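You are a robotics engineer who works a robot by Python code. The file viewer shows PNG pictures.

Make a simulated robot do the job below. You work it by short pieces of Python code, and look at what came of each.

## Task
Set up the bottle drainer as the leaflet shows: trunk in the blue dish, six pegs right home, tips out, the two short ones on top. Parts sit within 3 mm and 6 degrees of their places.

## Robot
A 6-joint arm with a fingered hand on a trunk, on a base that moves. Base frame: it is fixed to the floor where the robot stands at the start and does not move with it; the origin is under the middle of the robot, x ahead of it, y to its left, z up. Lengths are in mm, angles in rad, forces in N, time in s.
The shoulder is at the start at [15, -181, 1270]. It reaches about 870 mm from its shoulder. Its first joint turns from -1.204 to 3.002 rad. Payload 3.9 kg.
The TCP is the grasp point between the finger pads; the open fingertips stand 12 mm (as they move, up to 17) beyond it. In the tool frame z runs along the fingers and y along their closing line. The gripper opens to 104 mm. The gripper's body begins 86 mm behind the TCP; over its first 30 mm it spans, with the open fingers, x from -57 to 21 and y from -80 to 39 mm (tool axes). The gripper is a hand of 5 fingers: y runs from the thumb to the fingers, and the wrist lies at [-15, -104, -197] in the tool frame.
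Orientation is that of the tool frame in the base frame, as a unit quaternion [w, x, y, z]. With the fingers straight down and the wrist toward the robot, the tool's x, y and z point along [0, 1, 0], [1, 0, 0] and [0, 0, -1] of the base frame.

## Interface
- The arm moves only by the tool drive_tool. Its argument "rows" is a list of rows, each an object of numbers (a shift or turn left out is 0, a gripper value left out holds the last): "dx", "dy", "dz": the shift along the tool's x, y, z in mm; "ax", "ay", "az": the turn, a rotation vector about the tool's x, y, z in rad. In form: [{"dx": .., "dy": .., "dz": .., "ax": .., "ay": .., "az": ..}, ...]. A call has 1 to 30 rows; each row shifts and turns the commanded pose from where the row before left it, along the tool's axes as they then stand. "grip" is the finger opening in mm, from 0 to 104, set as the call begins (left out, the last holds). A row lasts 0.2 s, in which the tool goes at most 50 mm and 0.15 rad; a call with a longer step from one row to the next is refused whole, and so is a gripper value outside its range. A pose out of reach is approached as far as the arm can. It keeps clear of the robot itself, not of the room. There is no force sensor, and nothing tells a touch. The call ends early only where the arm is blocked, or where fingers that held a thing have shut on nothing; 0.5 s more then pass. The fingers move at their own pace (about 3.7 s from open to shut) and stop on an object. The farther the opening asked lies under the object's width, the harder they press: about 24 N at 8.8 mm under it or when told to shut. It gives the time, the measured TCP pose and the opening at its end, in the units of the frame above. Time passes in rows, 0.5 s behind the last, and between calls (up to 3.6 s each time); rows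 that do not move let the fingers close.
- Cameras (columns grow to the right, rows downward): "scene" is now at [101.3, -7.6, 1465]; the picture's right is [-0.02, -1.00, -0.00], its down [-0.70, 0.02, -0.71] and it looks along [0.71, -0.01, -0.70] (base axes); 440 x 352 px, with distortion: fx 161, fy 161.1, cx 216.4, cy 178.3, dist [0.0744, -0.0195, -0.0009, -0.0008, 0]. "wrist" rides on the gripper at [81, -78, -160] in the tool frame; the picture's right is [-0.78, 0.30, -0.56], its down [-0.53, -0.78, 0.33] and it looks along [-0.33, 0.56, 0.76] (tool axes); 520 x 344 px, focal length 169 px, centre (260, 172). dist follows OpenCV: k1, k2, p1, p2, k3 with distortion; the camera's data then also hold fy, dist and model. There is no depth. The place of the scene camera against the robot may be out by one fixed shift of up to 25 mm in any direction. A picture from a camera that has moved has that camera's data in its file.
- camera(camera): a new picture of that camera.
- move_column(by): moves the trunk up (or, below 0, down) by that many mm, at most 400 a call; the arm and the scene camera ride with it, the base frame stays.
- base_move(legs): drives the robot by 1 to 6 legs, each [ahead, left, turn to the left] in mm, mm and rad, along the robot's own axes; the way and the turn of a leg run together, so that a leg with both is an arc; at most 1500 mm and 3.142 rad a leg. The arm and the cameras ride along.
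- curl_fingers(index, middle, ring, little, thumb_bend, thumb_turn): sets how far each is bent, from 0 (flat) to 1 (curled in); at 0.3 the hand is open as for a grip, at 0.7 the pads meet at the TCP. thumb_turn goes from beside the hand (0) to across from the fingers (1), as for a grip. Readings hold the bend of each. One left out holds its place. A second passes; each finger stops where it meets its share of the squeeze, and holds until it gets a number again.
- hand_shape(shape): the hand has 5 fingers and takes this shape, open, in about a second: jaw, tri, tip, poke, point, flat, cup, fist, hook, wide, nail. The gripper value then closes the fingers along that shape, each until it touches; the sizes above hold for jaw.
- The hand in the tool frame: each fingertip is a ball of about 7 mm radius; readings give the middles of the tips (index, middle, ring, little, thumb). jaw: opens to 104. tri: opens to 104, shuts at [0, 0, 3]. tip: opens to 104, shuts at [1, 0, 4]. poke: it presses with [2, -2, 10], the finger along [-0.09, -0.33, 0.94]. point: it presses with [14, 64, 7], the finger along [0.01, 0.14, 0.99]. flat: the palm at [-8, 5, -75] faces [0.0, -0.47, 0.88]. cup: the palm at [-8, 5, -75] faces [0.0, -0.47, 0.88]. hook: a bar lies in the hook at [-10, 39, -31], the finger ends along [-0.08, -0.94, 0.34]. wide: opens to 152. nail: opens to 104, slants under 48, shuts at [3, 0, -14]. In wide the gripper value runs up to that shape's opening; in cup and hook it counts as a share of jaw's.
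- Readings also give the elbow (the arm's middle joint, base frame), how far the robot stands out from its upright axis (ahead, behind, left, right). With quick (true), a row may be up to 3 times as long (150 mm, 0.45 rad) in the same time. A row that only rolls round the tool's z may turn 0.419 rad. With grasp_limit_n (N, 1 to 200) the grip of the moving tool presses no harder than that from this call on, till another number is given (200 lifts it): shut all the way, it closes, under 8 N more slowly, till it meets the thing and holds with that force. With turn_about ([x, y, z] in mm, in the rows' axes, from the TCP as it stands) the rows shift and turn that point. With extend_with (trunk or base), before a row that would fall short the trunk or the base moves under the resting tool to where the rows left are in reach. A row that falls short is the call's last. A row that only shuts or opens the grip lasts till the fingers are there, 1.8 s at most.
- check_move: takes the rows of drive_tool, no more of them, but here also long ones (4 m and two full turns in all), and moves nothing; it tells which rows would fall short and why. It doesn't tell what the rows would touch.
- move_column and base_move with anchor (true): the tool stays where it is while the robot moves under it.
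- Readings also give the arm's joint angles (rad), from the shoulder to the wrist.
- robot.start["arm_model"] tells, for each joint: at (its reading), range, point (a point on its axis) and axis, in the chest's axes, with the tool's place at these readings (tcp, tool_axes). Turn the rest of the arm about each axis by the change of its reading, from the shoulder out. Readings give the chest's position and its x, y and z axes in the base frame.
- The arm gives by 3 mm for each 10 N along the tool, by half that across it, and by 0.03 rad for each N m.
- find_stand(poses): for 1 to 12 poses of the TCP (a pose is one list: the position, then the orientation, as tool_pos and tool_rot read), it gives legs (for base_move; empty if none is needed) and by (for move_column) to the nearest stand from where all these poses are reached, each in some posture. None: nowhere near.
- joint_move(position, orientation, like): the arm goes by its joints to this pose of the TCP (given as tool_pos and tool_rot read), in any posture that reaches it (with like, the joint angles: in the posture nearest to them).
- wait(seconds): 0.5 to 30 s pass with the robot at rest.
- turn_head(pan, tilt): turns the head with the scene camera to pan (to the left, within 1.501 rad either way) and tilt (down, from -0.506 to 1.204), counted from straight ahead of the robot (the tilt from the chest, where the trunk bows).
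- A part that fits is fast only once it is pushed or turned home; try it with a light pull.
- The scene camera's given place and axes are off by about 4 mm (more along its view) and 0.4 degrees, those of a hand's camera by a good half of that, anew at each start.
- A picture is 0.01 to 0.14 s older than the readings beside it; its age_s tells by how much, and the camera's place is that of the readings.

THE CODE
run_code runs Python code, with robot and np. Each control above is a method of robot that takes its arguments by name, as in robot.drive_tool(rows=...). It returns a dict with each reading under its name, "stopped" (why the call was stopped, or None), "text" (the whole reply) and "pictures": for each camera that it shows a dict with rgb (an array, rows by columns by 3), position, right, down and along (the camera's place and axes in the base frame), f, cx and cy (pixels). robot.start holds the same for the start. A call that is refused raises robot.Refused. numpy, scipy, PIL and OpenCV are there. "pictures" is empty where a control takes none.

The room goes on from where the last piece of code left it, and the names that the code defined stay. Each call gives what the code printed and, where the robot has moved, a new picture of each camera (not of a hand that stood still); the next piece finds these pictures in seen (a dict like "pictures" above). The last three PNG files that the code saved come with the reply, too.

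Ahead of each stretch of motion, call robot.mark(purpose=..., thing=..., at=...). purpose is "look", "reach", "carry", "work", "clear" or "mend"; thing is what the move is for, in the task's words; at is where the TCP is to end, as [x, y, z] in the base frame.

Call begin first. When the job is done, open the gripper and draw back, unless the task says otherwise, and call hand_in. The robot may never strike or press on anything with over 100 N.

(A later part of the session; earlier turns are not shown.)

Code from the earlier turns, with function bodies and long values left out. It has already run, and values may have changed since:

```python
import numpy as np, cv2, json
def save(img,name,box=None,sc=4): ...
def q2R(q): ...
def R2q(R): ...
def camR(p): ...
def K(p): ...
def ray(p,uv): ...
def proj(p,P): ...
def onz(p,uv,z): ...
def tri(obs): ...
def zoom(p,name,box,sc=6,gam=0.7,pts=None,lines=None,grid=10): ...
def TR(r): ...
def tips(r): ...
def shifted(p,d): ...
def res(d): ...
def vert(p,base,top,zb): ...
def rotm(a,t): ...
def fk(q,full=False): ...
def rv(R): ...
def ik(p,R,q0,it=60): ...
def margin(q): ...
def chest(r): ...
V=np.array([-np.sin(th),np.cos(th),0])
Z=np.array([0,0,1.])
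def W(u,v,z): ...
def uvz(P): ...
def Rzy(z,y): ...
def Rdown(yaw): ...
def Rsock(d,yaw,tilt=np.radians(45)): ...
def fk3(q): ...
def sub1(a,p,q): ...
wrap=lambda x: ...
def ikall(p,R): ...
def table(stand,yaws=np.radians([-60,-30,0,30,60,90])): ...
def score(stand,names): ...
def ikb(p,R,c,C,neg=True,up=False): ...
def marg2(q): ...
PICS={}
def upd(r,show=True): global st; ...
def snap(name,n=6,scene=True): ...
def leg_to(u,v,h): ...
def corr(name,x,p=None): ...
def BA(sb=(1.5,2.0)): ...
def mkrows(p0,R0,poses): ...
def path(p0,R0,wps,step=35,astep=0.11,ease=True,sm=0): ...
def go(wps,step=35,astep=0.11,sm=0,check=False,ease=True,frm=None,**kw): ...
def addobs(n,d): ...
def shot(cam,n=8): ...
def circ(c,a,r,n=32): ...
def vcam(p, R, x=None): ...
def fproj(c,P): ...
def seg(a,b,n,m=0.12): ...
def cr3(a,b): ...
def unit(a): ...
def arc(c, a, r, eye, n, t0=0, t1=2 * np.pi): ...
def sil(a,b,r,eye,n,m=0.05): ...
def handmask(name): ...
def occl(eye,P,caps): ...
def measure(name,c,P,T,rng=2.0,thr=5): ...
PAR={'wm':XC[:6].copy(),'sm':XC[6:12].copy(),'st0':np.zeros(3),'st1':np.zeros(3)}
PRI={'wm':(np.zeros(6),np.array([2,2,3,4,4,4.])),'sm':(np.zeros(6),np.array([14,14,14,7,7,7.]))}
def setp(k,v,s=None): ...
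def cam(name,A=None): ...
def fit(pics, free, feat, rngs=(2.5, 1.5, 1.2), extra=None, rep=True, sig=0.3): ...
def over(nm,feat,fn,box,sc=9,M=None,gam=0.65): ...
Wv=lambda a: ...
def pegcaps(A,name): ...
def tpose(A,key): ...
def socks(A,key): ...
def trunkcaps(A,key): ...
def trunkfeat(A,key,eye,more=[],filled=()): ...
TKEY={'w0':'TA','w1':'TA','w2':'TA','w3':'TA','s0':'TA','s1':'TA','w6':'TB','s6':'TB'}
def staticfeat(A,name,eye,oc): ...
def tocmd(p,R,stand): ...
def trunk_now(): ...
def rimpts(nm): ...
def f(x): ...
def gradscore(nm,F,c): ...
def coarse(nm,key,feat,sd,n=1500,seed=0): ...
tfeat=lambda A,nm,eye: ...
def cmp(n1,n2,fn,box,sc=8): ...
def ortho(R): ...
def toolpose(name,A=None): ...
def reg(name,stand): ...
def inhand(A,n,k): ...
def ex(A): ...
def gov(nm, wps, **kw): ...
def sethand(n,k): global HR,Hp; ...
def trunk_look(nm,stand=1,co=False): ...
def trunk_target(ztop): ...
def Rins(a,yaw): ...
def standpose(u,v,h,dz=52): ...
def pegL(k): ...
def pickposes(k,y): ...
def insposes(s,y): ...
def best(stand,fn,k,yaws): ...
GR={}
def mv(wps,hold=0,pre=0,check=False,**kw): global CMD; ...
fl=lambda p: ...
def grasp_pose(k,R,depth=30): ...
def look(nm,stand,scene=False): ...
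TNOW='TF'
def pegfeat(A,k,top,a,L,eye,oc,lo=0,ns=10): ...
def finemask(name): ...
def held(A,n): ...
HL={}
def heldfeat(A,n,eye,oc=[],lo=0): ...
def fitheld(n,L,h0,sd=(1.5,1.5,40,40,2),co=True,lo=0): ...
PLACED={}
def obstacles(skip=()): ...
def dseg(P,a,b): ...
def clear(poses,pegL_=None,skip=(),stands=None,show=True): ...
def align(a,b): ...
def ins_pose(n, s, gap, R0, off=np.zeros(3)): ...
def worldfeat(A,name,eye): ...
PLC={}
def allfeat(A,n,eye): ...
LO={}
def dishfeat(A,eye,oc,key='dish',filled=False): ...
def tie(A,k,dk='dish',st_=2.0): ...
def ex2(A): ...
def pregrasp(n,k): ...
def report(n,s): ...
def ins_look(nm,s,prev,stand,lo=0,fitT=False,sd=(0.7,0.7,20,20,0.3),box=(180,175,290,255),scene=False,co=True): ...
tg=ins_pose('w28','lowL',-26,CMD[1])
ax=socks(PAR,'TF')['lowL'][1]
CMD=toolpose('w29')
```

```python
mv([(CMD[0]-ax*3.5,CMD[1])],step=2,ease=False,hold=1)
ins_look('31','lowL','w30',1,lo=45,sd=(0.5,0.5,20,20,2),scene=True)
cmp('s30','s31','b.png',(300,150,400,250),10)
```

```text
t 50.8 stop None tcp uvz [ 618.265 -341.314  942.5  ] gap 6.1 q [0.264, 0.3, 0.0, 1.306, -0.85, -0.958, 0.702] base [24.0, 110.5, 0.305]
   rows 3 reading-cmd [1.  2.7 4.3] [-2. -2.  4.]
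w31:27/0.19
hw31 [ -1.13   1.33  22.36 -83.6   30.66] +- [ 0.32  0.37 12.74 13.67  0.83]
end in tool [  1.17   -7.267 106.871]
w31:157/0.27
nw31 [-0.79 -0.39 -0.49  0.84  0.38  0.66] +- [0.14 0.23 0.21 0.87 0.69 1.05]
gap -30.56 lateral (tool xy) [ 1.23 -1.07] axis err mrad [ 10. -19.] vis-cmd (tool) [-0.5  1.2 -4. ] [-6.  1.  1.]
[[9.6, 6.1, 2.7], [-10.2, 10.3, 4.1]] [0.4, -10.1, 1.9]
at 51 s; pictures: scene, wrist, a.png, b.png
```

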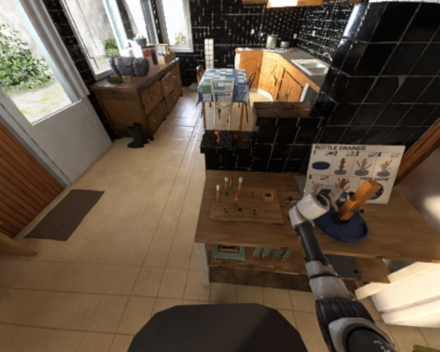

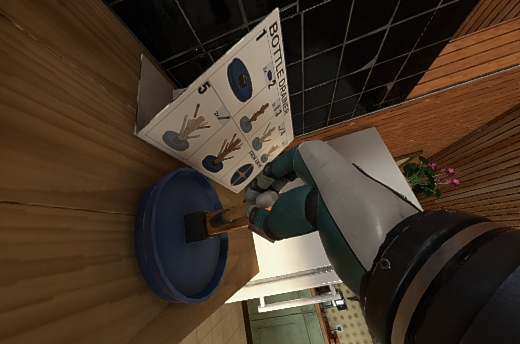

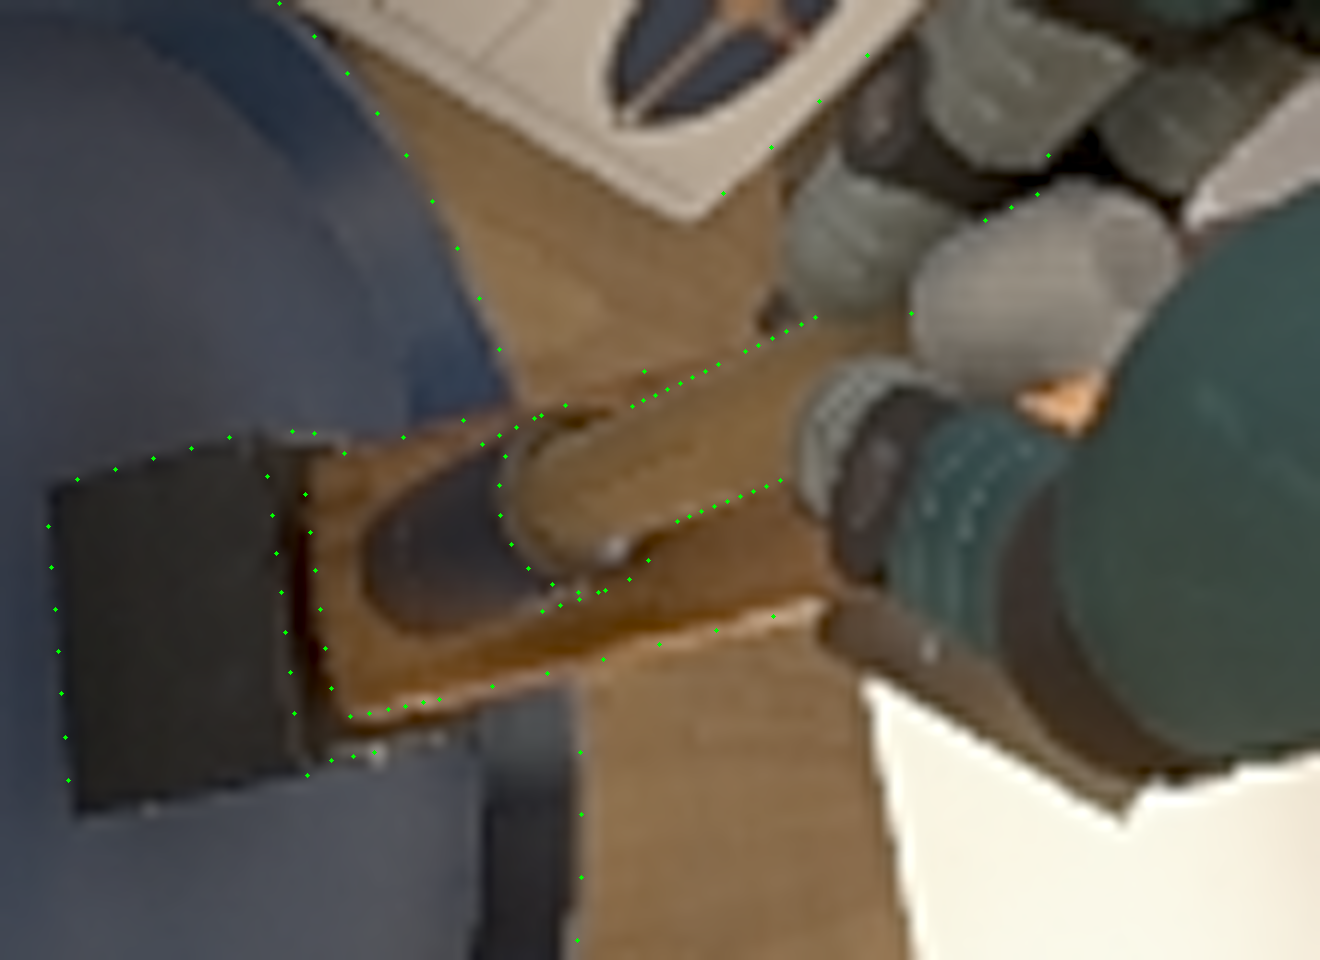

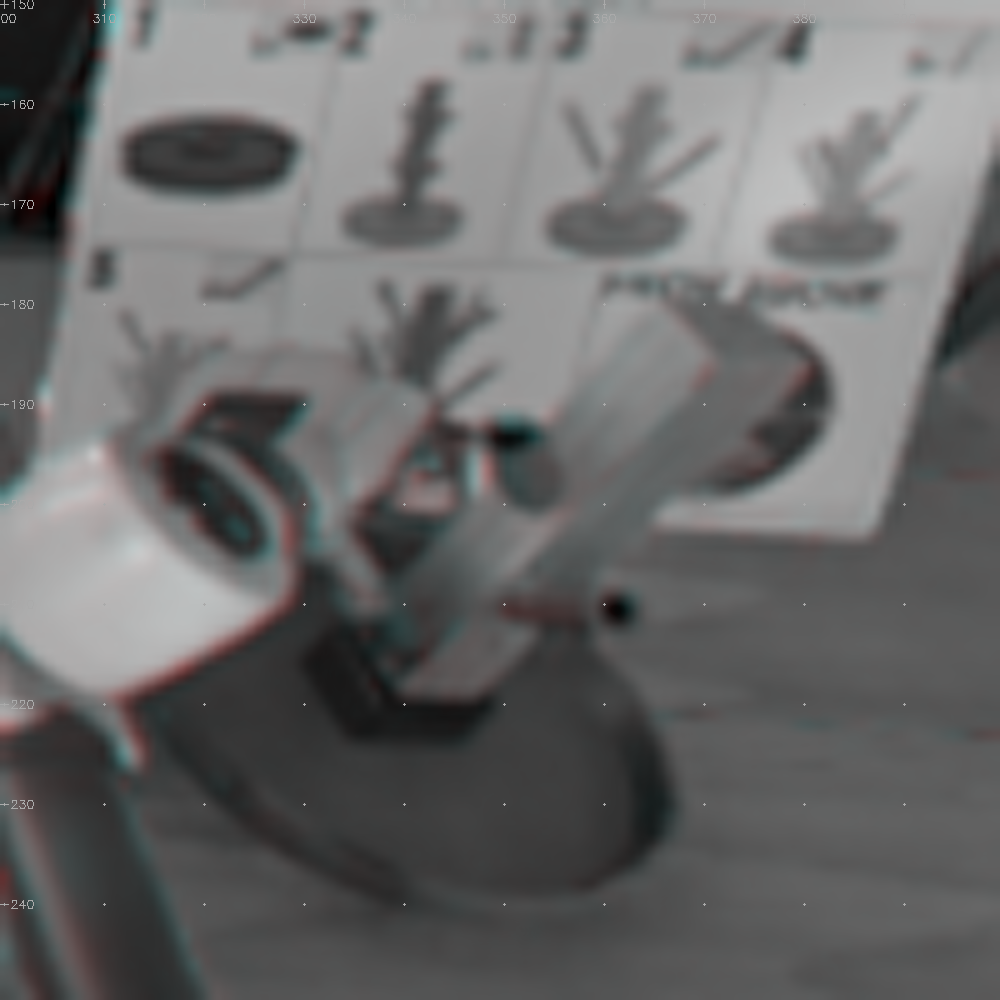

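```python
mv([(CMD[0]+ax*7.5,CMD[1])],step=2.5,ease=False,hold=1)
ins_look('32','lowL','w31',1,lo=45,sd=(0.5,0.5,20,20,2))
```

```text
t 52.2 stop None tcp uvz [ 617.84  -339.391  943.1  ] gap 6.0 q [0.264, 0.291, 0.0, 1.318, -0.85, -0.97, 0.689] base [24.1, 110.4, 0.305]
   rows 4 reading-cmd [ 1.1 -0.2 -0.8] [-0.  2. -0.]
w32:27/0.20
hw32 [ -1.     1.18  30.77 -87.14  30.04] +- [ 0.32  0.37 12.99 13.68  0.82]
end in tool [  2.182  -7.831 107.436]
w32:157/0.23
nw32 [-0.59 -0.11  0.73  0.93 -1.42  0.57] +- [0.14 0.23 0.22 0.87 0.7  1.05]
gap -28.78 lateral (tool xy) [ 2.75 -2.74] axis err mrad [ 17. -26.] vis-cmd (tool) [0.2 0.2 1.1] [-2. -0. -1.]
[[9.6, 6.1, 2.7], [-10.2, 10.3, 4.1]] [0.4, -10.1, 1.9]
at 52 s; pictures: scene, wrist, a.png
```

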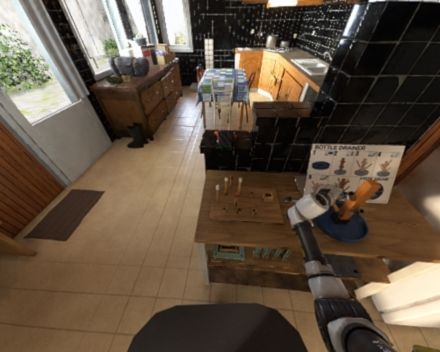

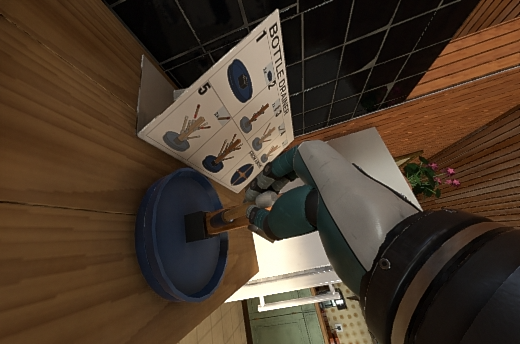

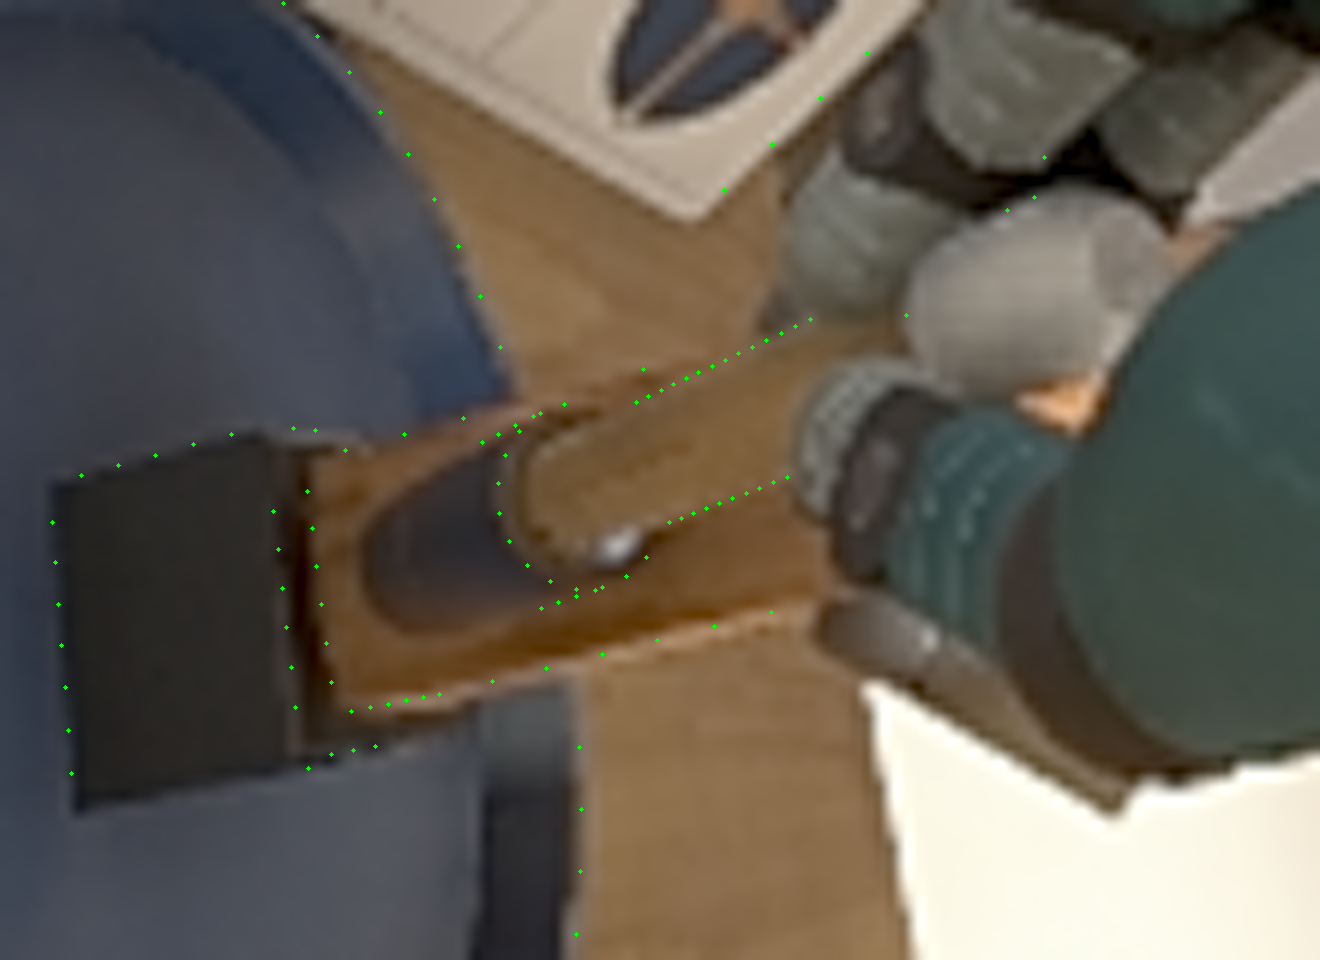

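```python
mv([(CMD[0]+ax*3,CMD[1])],step=1.5,ease=False,hold=1)
ins_look('33','lowL','w32',1,lo=45,sd=(0.5,0.5,10,10,2),scene=True)
cmp('w32','w33','b.png',(170,160,300,260),10)
```

```text
t 52.9 stop None tcp uvz [ 617.278 -337.134  945.1  ] gap 6.0 q [0.264, 0.288, 0.0, 1.328, -0.85, -0.977, 0.681] base [24.0, 110.4, 0.305]
   rows 3 reading-cmd [ 0.7  0.2 -1.1] [1. 0. 1.]
w33:28/0.25
hw33 [ -1.15   1.13  28.51 -86.86  29.82] +- [0.32 0.37 7.15 7.6  0.78]
end in tool [  1.802  -7.873 107.659]
w33:161/0.29
nw33 [ 0.32 -1.04  0.01 -0.38  1.06 -0.21] +- [0.14 0.23 0.21 0.88 0.7  1.06]
gap -25.04 lateral (tool xy) [ 2.74 -2.91] axis err mrad [ 15. -27.] vis-cmd (tool) [0.5 0.2 0.1] [-1.  0. -0.]
[[9.6, 6.1, 2.7], [-10.2, 10.3, 4.1]] [0.4, -10.1, 1.9]
at 53 s; pictures: scene, wrist, a.png, b.png
```

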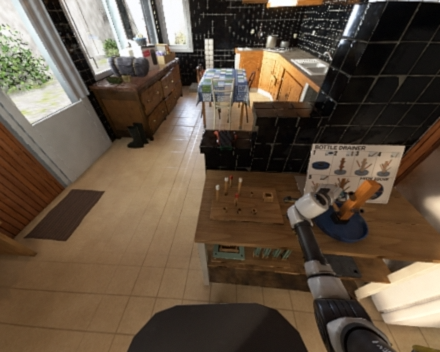

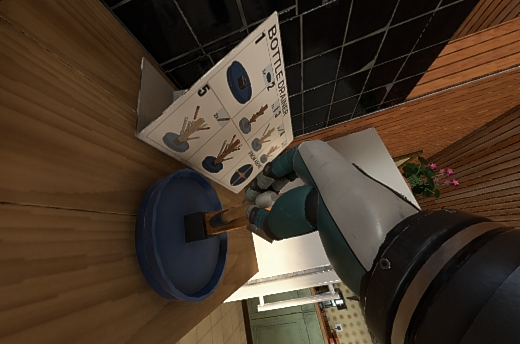

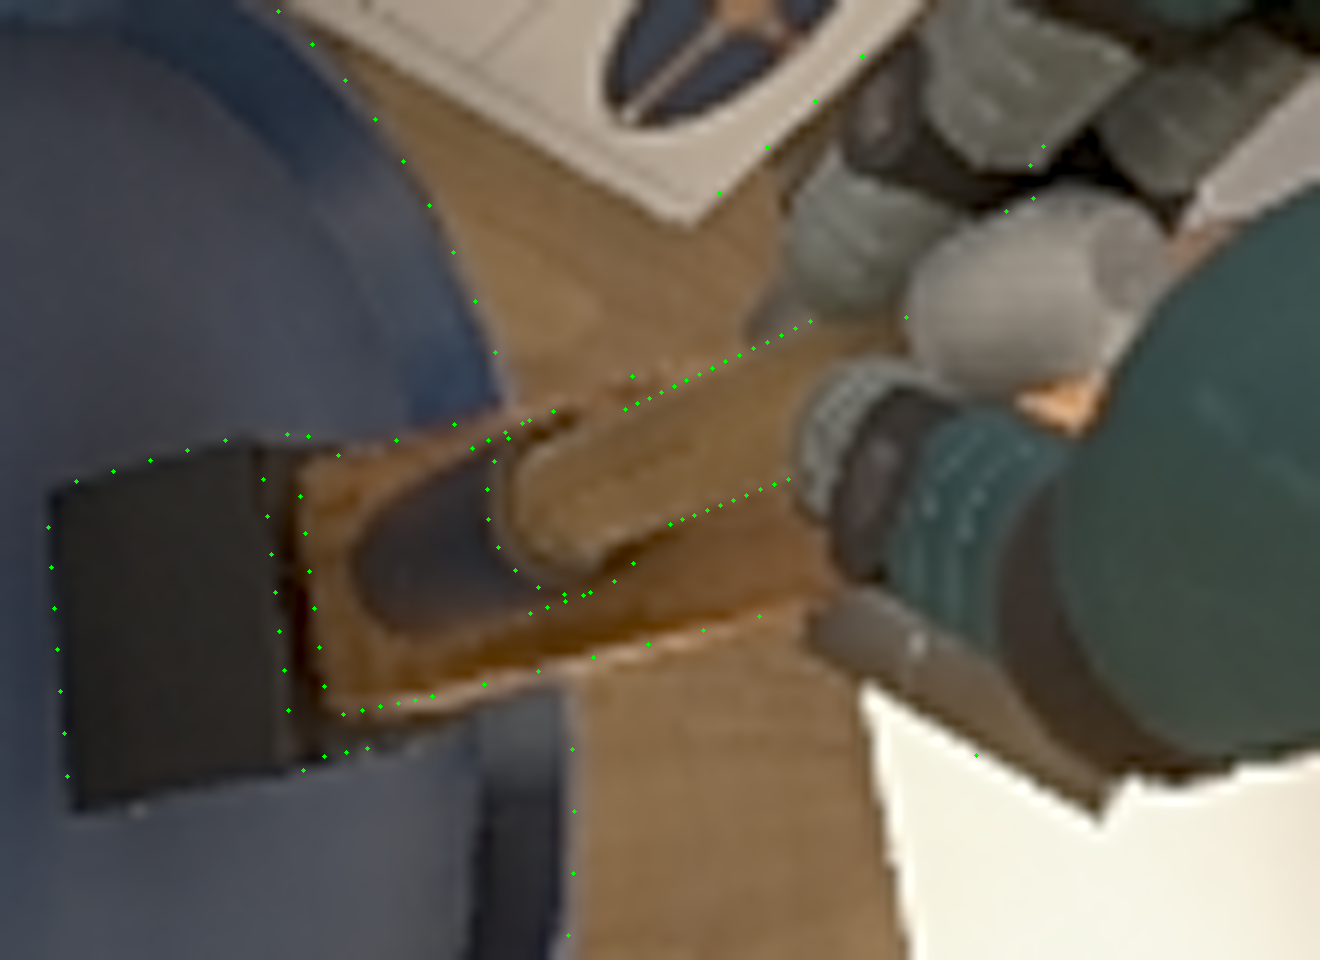

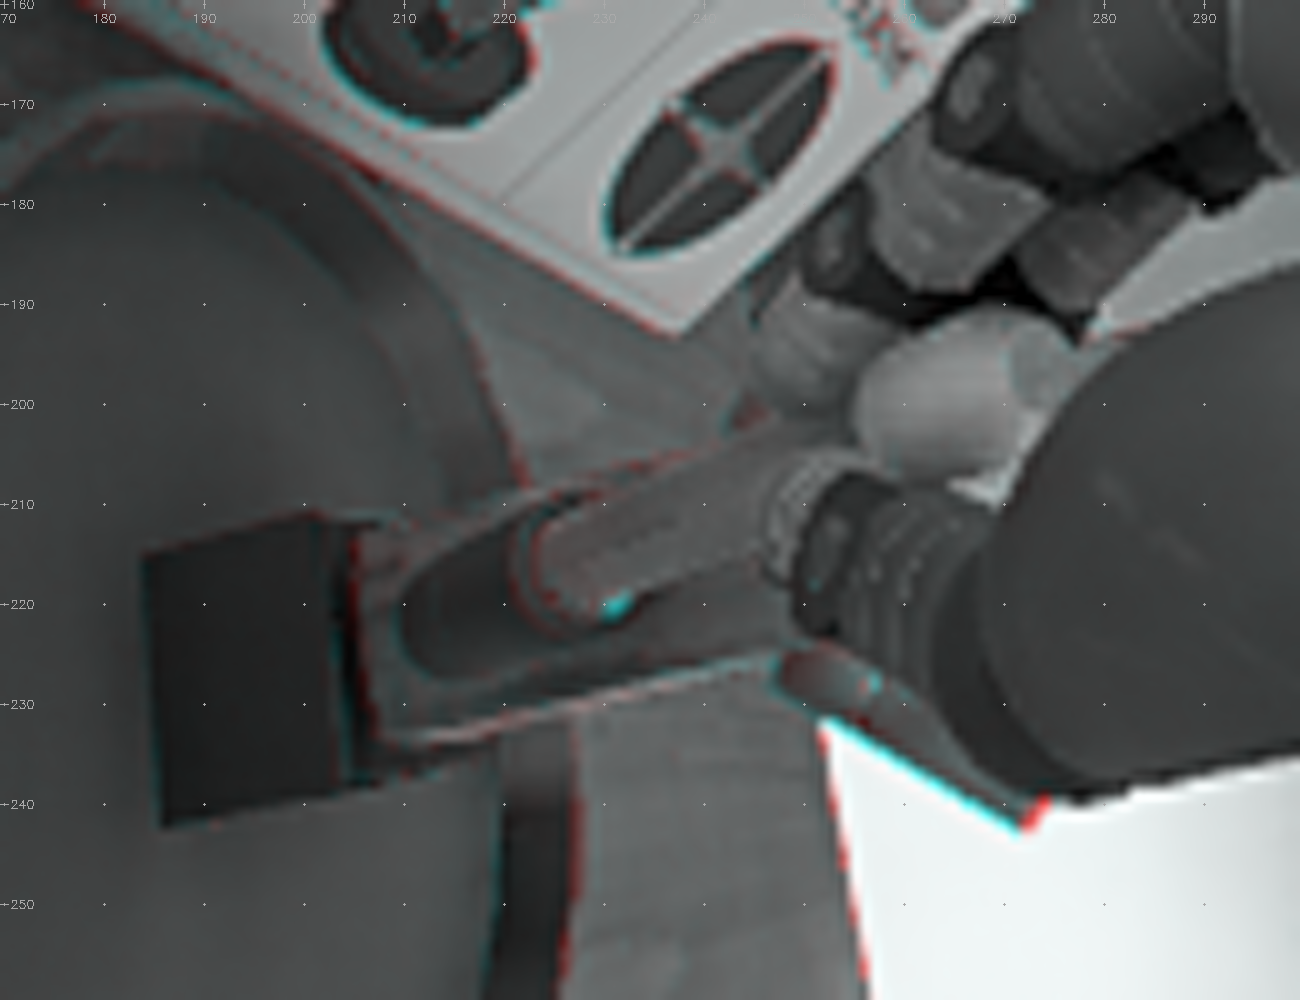

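```python
robot.mark(purpose='work',thing='long peg',at=fl(CMD[0]-ax*5))
mv([(CMD[0]-ax*14.5,CMD[1])],step=3,ease=False,hold=1,pre=1,grip=0,grasp_limit_n=200)
ins_look('34','lowL','w33',1,lo=45,sd=(0.7,0.7,10,10,3),scene=True)
cmp('s33','s34','b.png',(300,150,400,250),10)
```

```text
t 54.8 stop None tcp uvz [ 616.997 -345.036  943.1  ] gap 4.6 q [0.269, 0.302, 0.0, 1.285, -0.869, -0.948, 0.717] base [24.0, 110.4, 0.305]
   rows 7 reading-cmd [-0.5  1.5  8. ] [-14.  -5.  -0.]
w34:28/0.21
hw34 [  0.91   3.17  30.78 -82.91  29.82] +- [0.46 0.51 7.5  7.96 3.  ]
end in tool [  4.105  -5.429 107.687]
w34:158/0.24
nw34 [-0.3  -0.06 -0.73  2.73  0.25  2.01] +- [0.16 0.24 0.21 0.89 0.71 1.1 ]
gap -33.01 lateral (tool xy) [2.06 1.62] axis err mrad [  8. -14.] vis-cmd (tool) [-1.6  1.8 -6.2] [-10.  -9.   2.]
[[8.6, 3.6, 1.8], [-9.7, 12.5, 5.2]] [0.6, -4.2, 0.1]
at 55 s; pictures: scene, wrist, a.png, b.png
```

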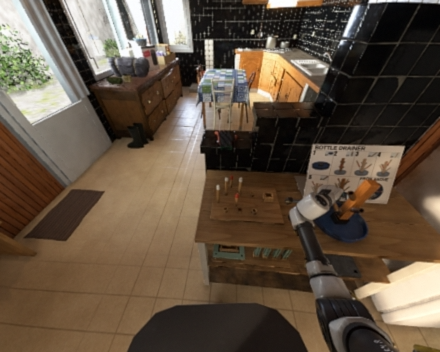

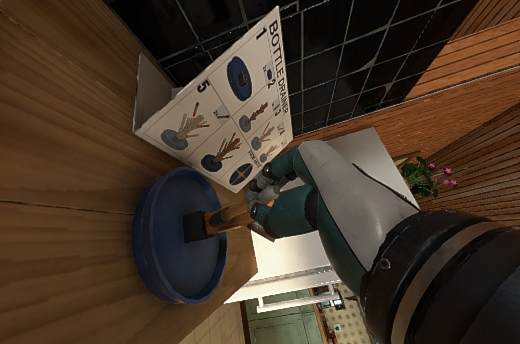

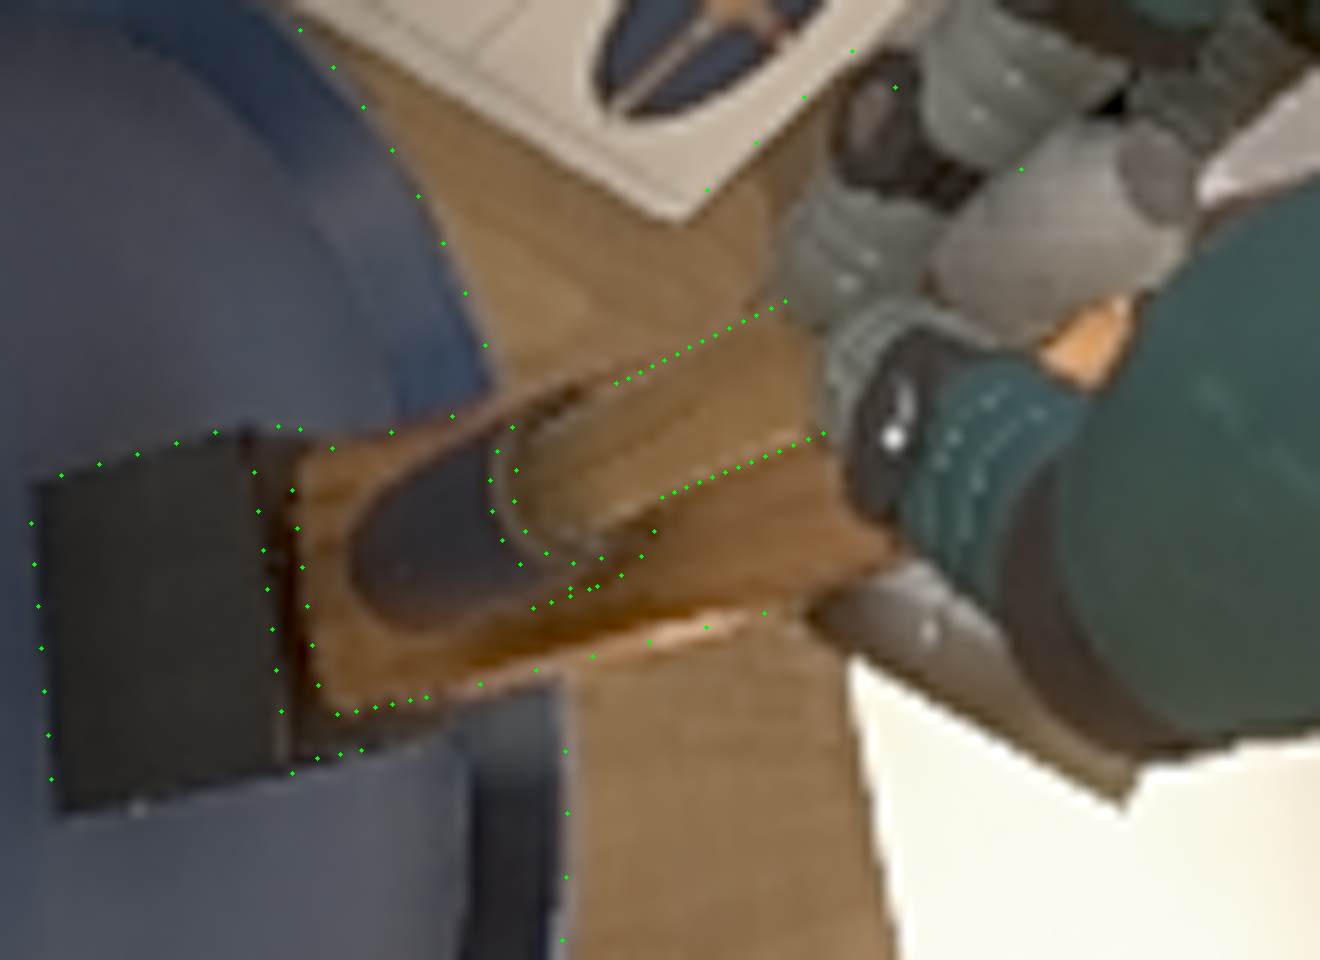

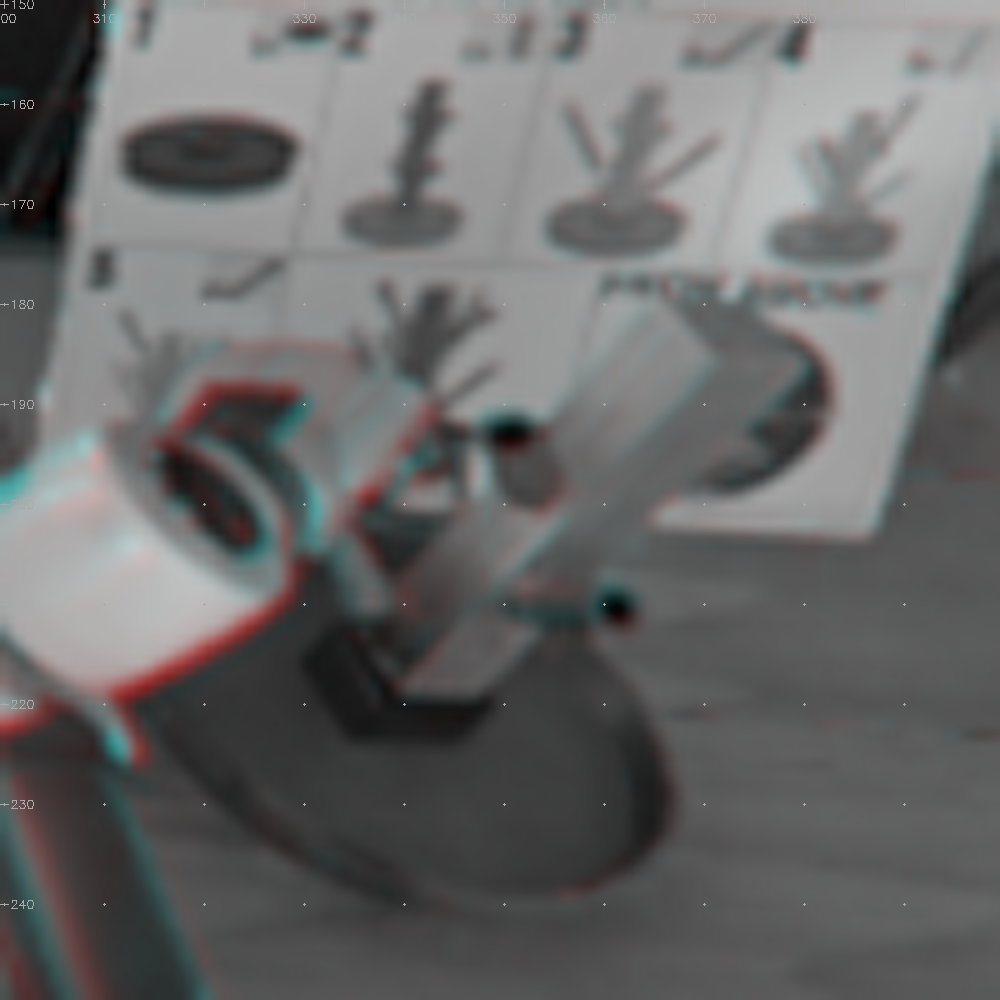

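```python
def nomask(n):
    m=np.zeros((344,520),np.uint8)
    cv2.fillPoly(m,[np.array([(272,150),(300,137),(325,137),(420,205),(520,203),(520,344),(358,344),(355,295),(320,262),(316,236),(281,250),(263,243),(261,222),(268,214),(273,203),(280,194),(292,186),(285,178),(256,178),(262,163)])],1)
    t,R=toolpose(n);x=fproj(cam(n),t+np.array(PICS[n]['rd']['fingertips'])@R.T);I=lambda x:tuple(int(round(v)) for v in x)
    cv2.line(m,I(x[0]),I(x[0]+[5,-9]),1,12);cv2.line(m,I(x[4]),I(x[4]+[18,7]),1,15);PICS[n]['mask']=m
finemask=nomask
M=fitheld('w34',HL['w34'],[-2,6,20,-100,33],sd=(1.5,1.5,20,20,3),lo=45);report('w34','lowL')
def insock(A,n,s):
    top,a=held(A,n);m,ax=socks(A,TKEY[n])[s];p=top-a*((top-m)@ax+12);e=p-m;return (e-ax*(e@ax))/0.5
for n in ('w30','w31','w32','w33','w34'):
    nomask(n);PRI['h'+n]=(PAR['h'+n].copy(),np.array([3,3,50,50,4.]));k='T'+n[1:];setp(k,PAR['TF'],[3,3,.3,8,8,30]);TKEY[n]=k
    M=fit([n],['h'+n,'n'+n,k],allfeat,rngs=(1.2,1.0),extra=lambda A:np.r_[insock(A,n,'lowL'),tie(A,k,st_=10)],rep=False);print(n,PAR['h'+n].round(1),PAR[k].round(1));report(n,'lowL')
over(n,allfeat,'a.png',(180,175,290,255),12,M)
```

```text
w34:26/0.17
hw34 [  -1.98    7.61   20.22 -104.9    34.32] +- [ 0.73  0.9  12.43 14.54  1.83]
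end in tool [  0.025  -2.78  103.033]
gap -28.10 lateral (tool xy) [-1.91  3.93] axis err mrad [ -2. -35.] vis-cmd (tool) [-1.6  1.8 -6.2] [-10.  -9.   2.]
w30 [ -0.7   1.1  -5.1 -62.6  30.3] [ 627.7 -437.3 1055.1    0.     2.8  103.6]
gap -29.61 lateral (tool xy) [-0.58 -0.26] axis err mrad [-20.  -4.] vis-cmd (tool) [ 0.4  1.1 -9.4] [-3.  1.  1.]
w31 [ -0.8   0.9   8.4 -68.5  31.5] [ 627.1 -437.8 1055.1    1.1    6.1   77.1]
gap -29.73 lateral (tool xy) [0.25 0.19] axis err mrad [ 3. 10.] vis-cmd (tool) [-0.4  1.7 -8. ] [-5.  1.  1.]
w32 [ -1.    1.1   5.5 -59.6  30.7] [ 627.2 -437.9 1054.9    1.8    1.4  101. ]
gap -27.96 lateral (tool xy) [ 0.   -0.03] axis err mrad [-12.  -1.] vis-cmd (tool) [  0.1   1.1 -10.4] [-2. -0. -0.]
w33 [ -1.7   1.7   5.5 -65.3  29.4] [ 627.6 -437.9 1055.1    2.5    3.2  106.3]
gap -25.61 lateral (tool xy) [-0.26 -0.21] axis err mrad [-13.  -8.] vis-cmd (tool) [  0.3   1.2 -14.3] [-1.  1. -0.]
w34 [  -2.3    8.8   52.7 -161.1   32.1] [ 626.5 -438.  1055.2    1.8    0.5   53. ]
gap -30.07 lateral (tool xy) [ 0.7  -1.19] axis err mrad [ 43. -67.] vis-cmd (tool) [-1.5  2.1 -6. ] [-10.  -9.   2.]
at 55 s; pictures: a.png
```

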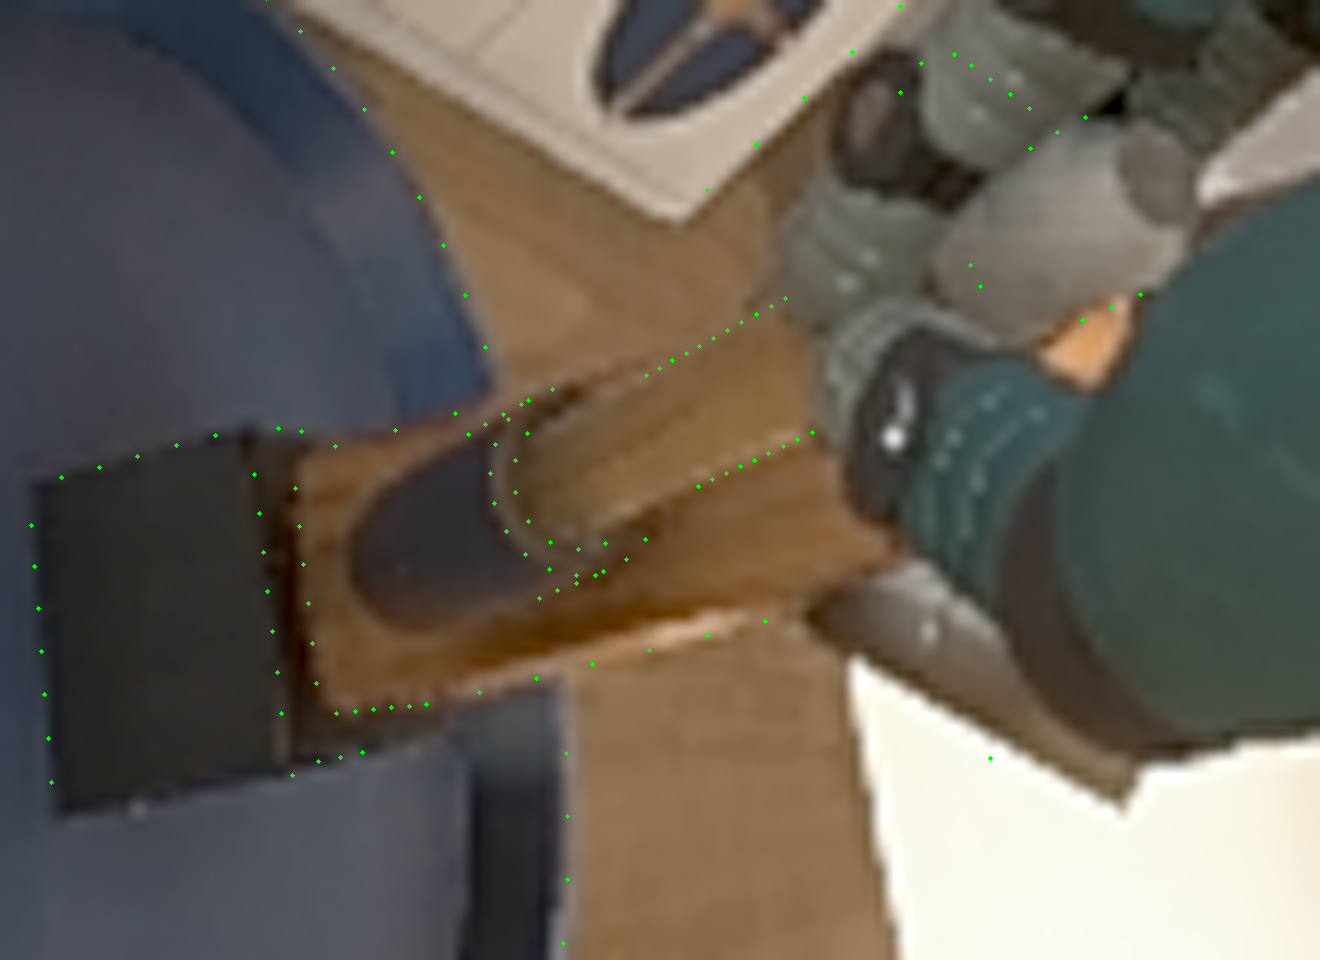

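```python
robot.mark(purpose='clear',thing='long peg',at=fl(CMD[0]+ax*65))
mv([(CMD[0]+ax*4,CMD[1])],step=1.4,ease=False,hold=1,grip=34)
mv([(CMD[0]+ax*60,CMD[1])],step=22)
PLACED['lowL']=104
def placed(A,n,s):
    m,ax=socks(A,TKEY[n])[s];x=A['p'+s];t=unit(cr3(Z,ax));r=cr3(t,ax);a=unit(ax+t*x[1]*1e-3+r*x[2]*1e-3);L=A['peg'][3 if s[:3]=='top' else 2]
    return m-ax*15+a*(L-x[0]+15),a,L
def placedfeat(A,n,eye):
    F=[];tc=trunkcaps(PAR,TKEY[n]);pl=PLC.get(n,{});cp={s:(placed(PAR,n,s)[0],socks(PAR,TKEY[n])[s][0],10) for s in pl};more=[]
    if 'h'+n in PAR:
        top,a=held(PAR,n);more.append((top,top-a*HL[n],10))
    for s in pl:
        top,a,L=placed(A,n,s);F+=pegfeat(A,'p'+s,top,a,L,eye,[v for k,v in tc.items() if k!=s]+[v for k,v in cp.items() if k!=s]+more,lo=42)
    return F
def allfeat(A,n,eye): return worldfeat(A,n,eye)+placedfeat(A,n,eye)+(heldfeat(A,n,eye,lo=LO.get(n,0)) if 'h'+n in PAR else [])
def rest_look(nm,s,stand,box=(160,160,300,270),scene=True):
    global TNOW
    n=look(nm,stand,scene);PLC[n]=PLC['s'+nm]=dict(PLACED);k='T'+nm;setp(k,PAR[TNOW],[3,3,.3,8,8,30]);TKEY[n]=TKEY['s'+nm]=k;TNOW=k
    setp('p'+s,[30,0,15],[6,25,25])
    fit([n],['n'+n,k],worldfeat,rngs=(2,1.5,1.0),extra=lambda A:tie(A,k),rep=False)
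    coarse(n,'p'+s,placedfeat,[2,20,20],600)
    M=fit([n],['n'+n,k,'p'+s],allfeat,rngs=(1.5,1.0),extra=lambda A:tie(A,k),rep=2);over(n,allfeat,'a.png',box,9,M);return n
rest_look('35','lowL',1)
```

```text
t 56.1 stop None tcp uvz [ 620.831 -342.244  938.6  ] gap 35.3 q [0.267, 0.297, 0.0, 1.292, -0.857, -0.953, 0.709] base [24.1, 110.4, 0.305]
   rows 4 reading-cmd [3.6 1.8 0.4] [1. 1. 2.]
t 57.5 stop None tcp uvz [ 615.736 -305.593  984.2  ] gap 35.3 q [0.279, 0.227, 0.0, 1.468, -0.843, -1.086, 0.55] base [24.0, 110.4, 0.305]
   rows 4 reading-cmd [ 2.1  0.2 -0.1] [1. 1. 2.]
w35:195/0.23
nw35 [-1.16 -0.57 -0.12 -1.   -0.2  -0.38] +- [0.24 0.26 0.27 0.89 0.77 1.14]
T35 [ 626.42 -437.93 1055.2     1.19    0.15   73.35] +- [0.33 0.5  0.22 1.77 1.45 4.85]
plowL [ 29.16 -16.67  39.16] +- [ 2.01  5.28 10.01]
at 57 s; pictures: scene, wrist, a.png
```

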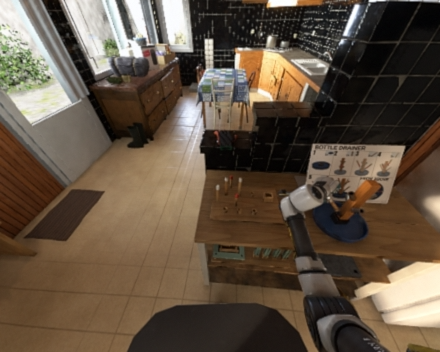

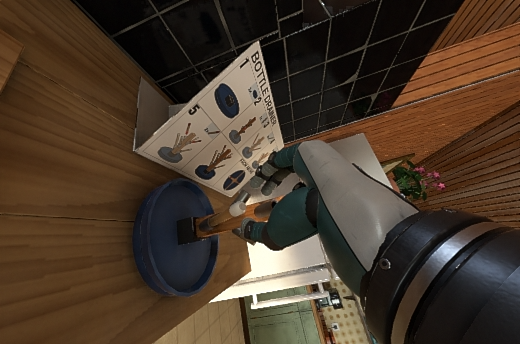

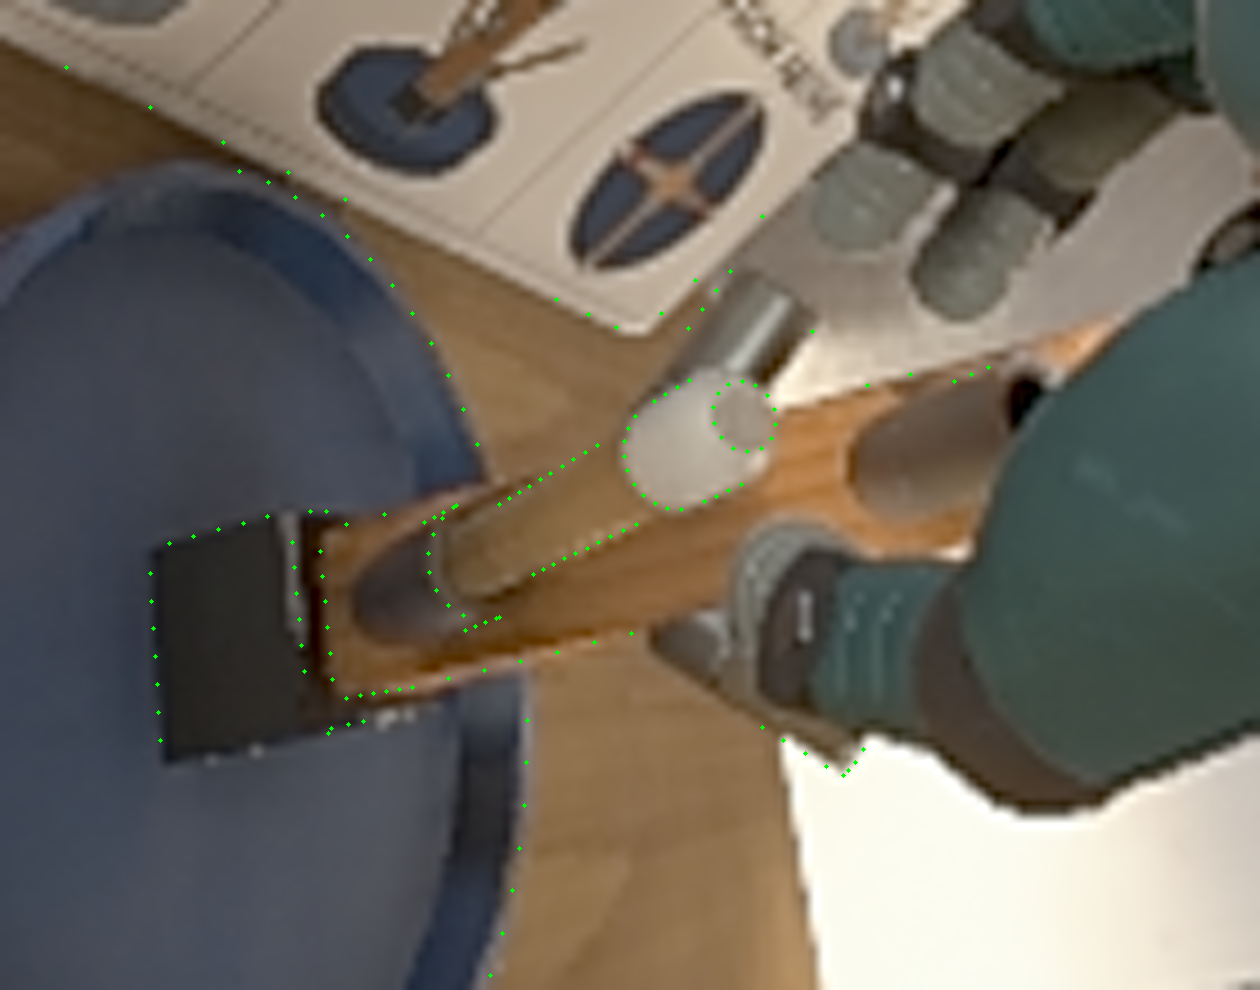

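```python
CMD=toolpose('w35')
for y in (40,50,60,70,80):
    Rp=Rdown(np.radians(y));g=grasp_pose('L1',Rp);wp=[(CMD[0]+ax*25,CMD[1]),(g[0]+Z*85-V*40,Rp),(g[0]+Z*55,Rp),g,(g[0]+Z*165,Rp)]
    print(y,end=' ');clear(path(*CMD,wp,sm=0.4),skip=('L1',))
for k in [(100,-250,0.1),(100,-250,0.2),(100,-200,0.1),(100,-200,0.2),(140,-250,0.1),(100,-250,0.0),(100,-150,0.1),(100,-100,0.0),(100,-100,0.1)]:
    c,C=standpose(*k);print(k,[(y,round(float(min(marg2(ikb(p,R,c,C)) for p,R in insposes('lowR',np.radians(y)))),2)) for y in (-40,-20,0,20,40,60)])
for k in sorted(GR,key=lambda k:-GR[k]['midF'][0])[:10]: print(k,GR[k])
```

```text
40 clear [((30, 17, 5), 'L2'), ((35, 0, 16), 'plowL'), ((70, 0, 16), 'topL'), ((72, 11, 16), 'L3'), ((75, 17, 17), 'S2')] margins [0.65 0.61 0.57 0.53 0.49 0.45 0.41 0.38 0.35 0.32 0.29 0.27 0.25 0.24
 0.2  0.17 0.17 0.17 0.16 0.15 0.15 0.14 0.14]
50 clear [((30, 18, 5), 'L2'), ((35, 0, 16), 'plowL'), ((70, 0, 16), 'topL'), ((71, 18, 17), 'S2'), ((72, 12, 16), 'L3')] margins [0.65 0.61 0.58 0.55 0.52 0.49 0.45 0.43 0.4  0.37 0.35 0.33 0.31 0.29
 0.27 0.24 0.2  0.2  0.2  0.2  0.19 0.18 0.18 0.18]
60 clear [((33, 19, 5), 'L2'), ((36, 0, 16), 'plowL'), ((68, 19, 7), 'S2'), ((70, 0, 16), 'topL'), ((72, 13, 16), 'L3')] margins [0.65 0.6  0.57 0.55 0.54 0.52 0.49 0.47 0.44 0.42 0.4  0.38 0.36 0.34
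 0.32 0.3  0.28 0.23 0.23 0.23 0.23 0.22 0.21 0.21 0.21]
70 clear [((35, 0, 16), 'plowL'), ((41, 21, 5), 'L2'), ((68, 21, 7), 'S2'), ((70, 0, 16), 'topL'), ((74, 14, 16), 'L3')] margins [0.65 0.61 0.57 0.55 0.53 0.53 0.53 0.51 0.49 0.47 0.45 0.43 0.41 0.39
 0.37 0.36 0.34 0.32 0.29 0.25 0.19 0.15 0.25 0.24 0.24 0.23 0.23]
80 clear [((35, 0, 16), 'plowL'), ((46, 22, 5), 'L2'), ((66, 22, 7), 'S2'), ((70, 0, 16), 'topL'), ((75, 15, 16), 'L3')] margins [ 0.65  0.6   0.57  0.54  0.53  0.52  0.52  0.53  0.53  0.51  0.49  0.45
  0.42  0.39  0.37  0.35  0.34  0.34  0.33  0.24  0.1  -1.   -1.    0.01
  0.18  0.26  0.25  0.25]
(100, -250, 0.1) [(-40, 0.48), (-20, 0.7), (0, 0.69), (20, 0.72), (40, 0.56), (60, 0.18)]
(100, -250, 0.2) [(-40, 0.52), (-20, 0.44), (0, 0.45), (20, 0.53), (40, 0.62), (60, 0.32)]
(100, -200, 0.1) [(-40, 0.55), (-20, 0.63), (0, 0.63), (20, 0.61), (40, 0.28), (60, -1.0)]
(100, -200, 0.2) [(-40, 0.42), (-20, 0.36), (0, 0.41), (20, 0.51), (40, 0.39), (60, -1.0)]
(140, -250, 0.1) [(-40, 0.56), (-20, 0.54), (0, 0.54), (20, 0.6), (40, 0.68), (60, 0.49)]
(100, -250, 0.0) [(-40, 0.35), (-20, 0.59), (0, 0.73), (20, 0.72), (40, 0.45), (60, -0.09)]
(100, -150, 0.1) [(-40, 0.59), (-20, 0.59), (0, 0.61), (20, 0.33), (40, -1.0), (60, -1.0)]
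(100, -100, 0.0) [(-40, 0.48), (-20, 0.45), (0, 0.18), (20, -1.0), (40, -1.0), (60, -1.0)]
(100, -100, 0.1) [(-40, 0.59), (-20, 0.54), (0, 0.31), (20, -1.0), (40, -1.0), (60, -1.0)]
(140, -300, 0.8) {'L1': (0.1, 40), 'L2': (-0.1, 40), 'L3': (0.46, 60), 'L4': (0.51, 60), 'S1': (-1, 0), 'S2': (0.39, 80), 'topL': (0.02, -20), 'topR': (-1, 0), 'midF': (0.23, 60), 'midN': (-0.38, 0), 'lowL': (0.17, -20), 'lowR': (-1, 0)}
(100, -250, 0.8) {'L1': (0.28, 40), 'L2': (0.09, 40), 'L3': (0.52, 40), 'L4': (0.56, 60), 'S1': (-1, 0), 'S2': (0.51, 80), 'topL': (-0.18, -40), 'topR': (-1, 0), 'midF': (0.2, 40), 'midN': (-1, 0), 'lowL': (0.04, 80), 'lowR': (-0.13, 100)}
(140, -250, 0.7) {'L1': (0.18, 60), 'L2': (0.24, 40), 'L3': (0.43, 60), 'L4': (0.47, 60), 'S1': (-1, 0), 'S2': (0.4, 100), 'topL': (0.07, -40), 'topR': (-1, 0), 'midF': (0.19, 40), 'midN': (-0.38, -20), 'lowL': (0.21, -20), 'lowR': (0.11, 120)}
(100, -300, 0.9) {'L1': (-0.01, 40), 'L2': (-1, 0), 'L3': (0.46, 40), 'L4': (0.59, 60), 'S1': (-1, 0), 'S2': (0.49, 60), 'topL': (-0.2, 120), 'topR': (-1, 0), 'midF': (0.18, 60), 'midN': (-0.39, -20), 'lowL': (0.03, 80), 'lowR': (-0.17, 100)}
(100, -300, 0.8) {'L1': (-1, 0), 'L2': (-1, 0), 'L3': (0.29, 40), 'L4': (0.56, 40), 'S1': (-1, 0), 'S2': (0.39, 60), 'topL': (-0.05, -40), 'topR': (-1, 0), 'midF': (0.16, 40), 'midN': (-0.39, -20), 'lowL': (0.12, -20), 'lowR': (-0.0, 120)}
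(50, -300, 0.9) {'L1': (-1, 0), 'L2': (-1, 0), 'L3': (-0.06, 40), 'L4': (0.51, 20), 'S1': (-1, 0), 'S2': (0.41, 40), 'topL': (-0.06, 100), 'topR': (-1, 0), 'midF': (0.15, 20), 'midN': (-1, 0), 'lowL': (0.04, 80), 'lowR': (-0.19, 80)}
(140, -300, 0.9) {'L1': (0.3, 60), 'L2': (0.24, 40), 'L3': (0.58, 60), 'L4': (0.53, 60), 'S1': (-1, 0), 'S2': (0.5, 80), 'topL': (-0.18, -40), 'topR': (-1, 0), 'midF': (0.15, 80), 'midN': (-0.41, -20), 'lowL': (0.02, -20), 'lowR': (-1, 0)}
(100, -150, 0.7) {'L1': (0.42, 80), 'L2': (0.45, 40), 'L3': (0.53, 60), 'L4': (0.54, 60), 'S1': (0.07, 20), 'S2': (0.51, 60), 'topL': (-0.25, -40), 'topR': (-1, 0), 'midF': (0.13, 20), 'midN': (-1, 0), 'lowL': (0.2, 100), 'lowR': (0.06, 40)}
(100, -100, 0.7) {'L1': (0.45, 60), 'L2': (0.55, 60), 'L3': (0.53, 60), 'L4': (0.6, 60), 'S1': (0.38, 20), 'S2': (0.51, 60), 'topL': (-0.43, -40), 'topR': (-1, 0), 'midF': (0.13, 20), 'midN': (-1, 0), 'lowL': (0.21, 120), 'lowR': (-0.06, 20)}
(140, -100, 0.6) {'L1': (0.34, 80), 'L2': (0.44, 60), 'L3': (0.44, 60), 'L4': (0.48, 60), 'S1': (0.47, 40), 'S2': (0.42, 60), 'topL': (-0.23, -40), 'topR': (-1, 0), 'midF': (0.13, 20), 'midN': (-1, 0), 'lowL': (0.06, -40), 'lowR': (-1, 0)}
at 57 s; pictures: none, as the robot has not moved
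```

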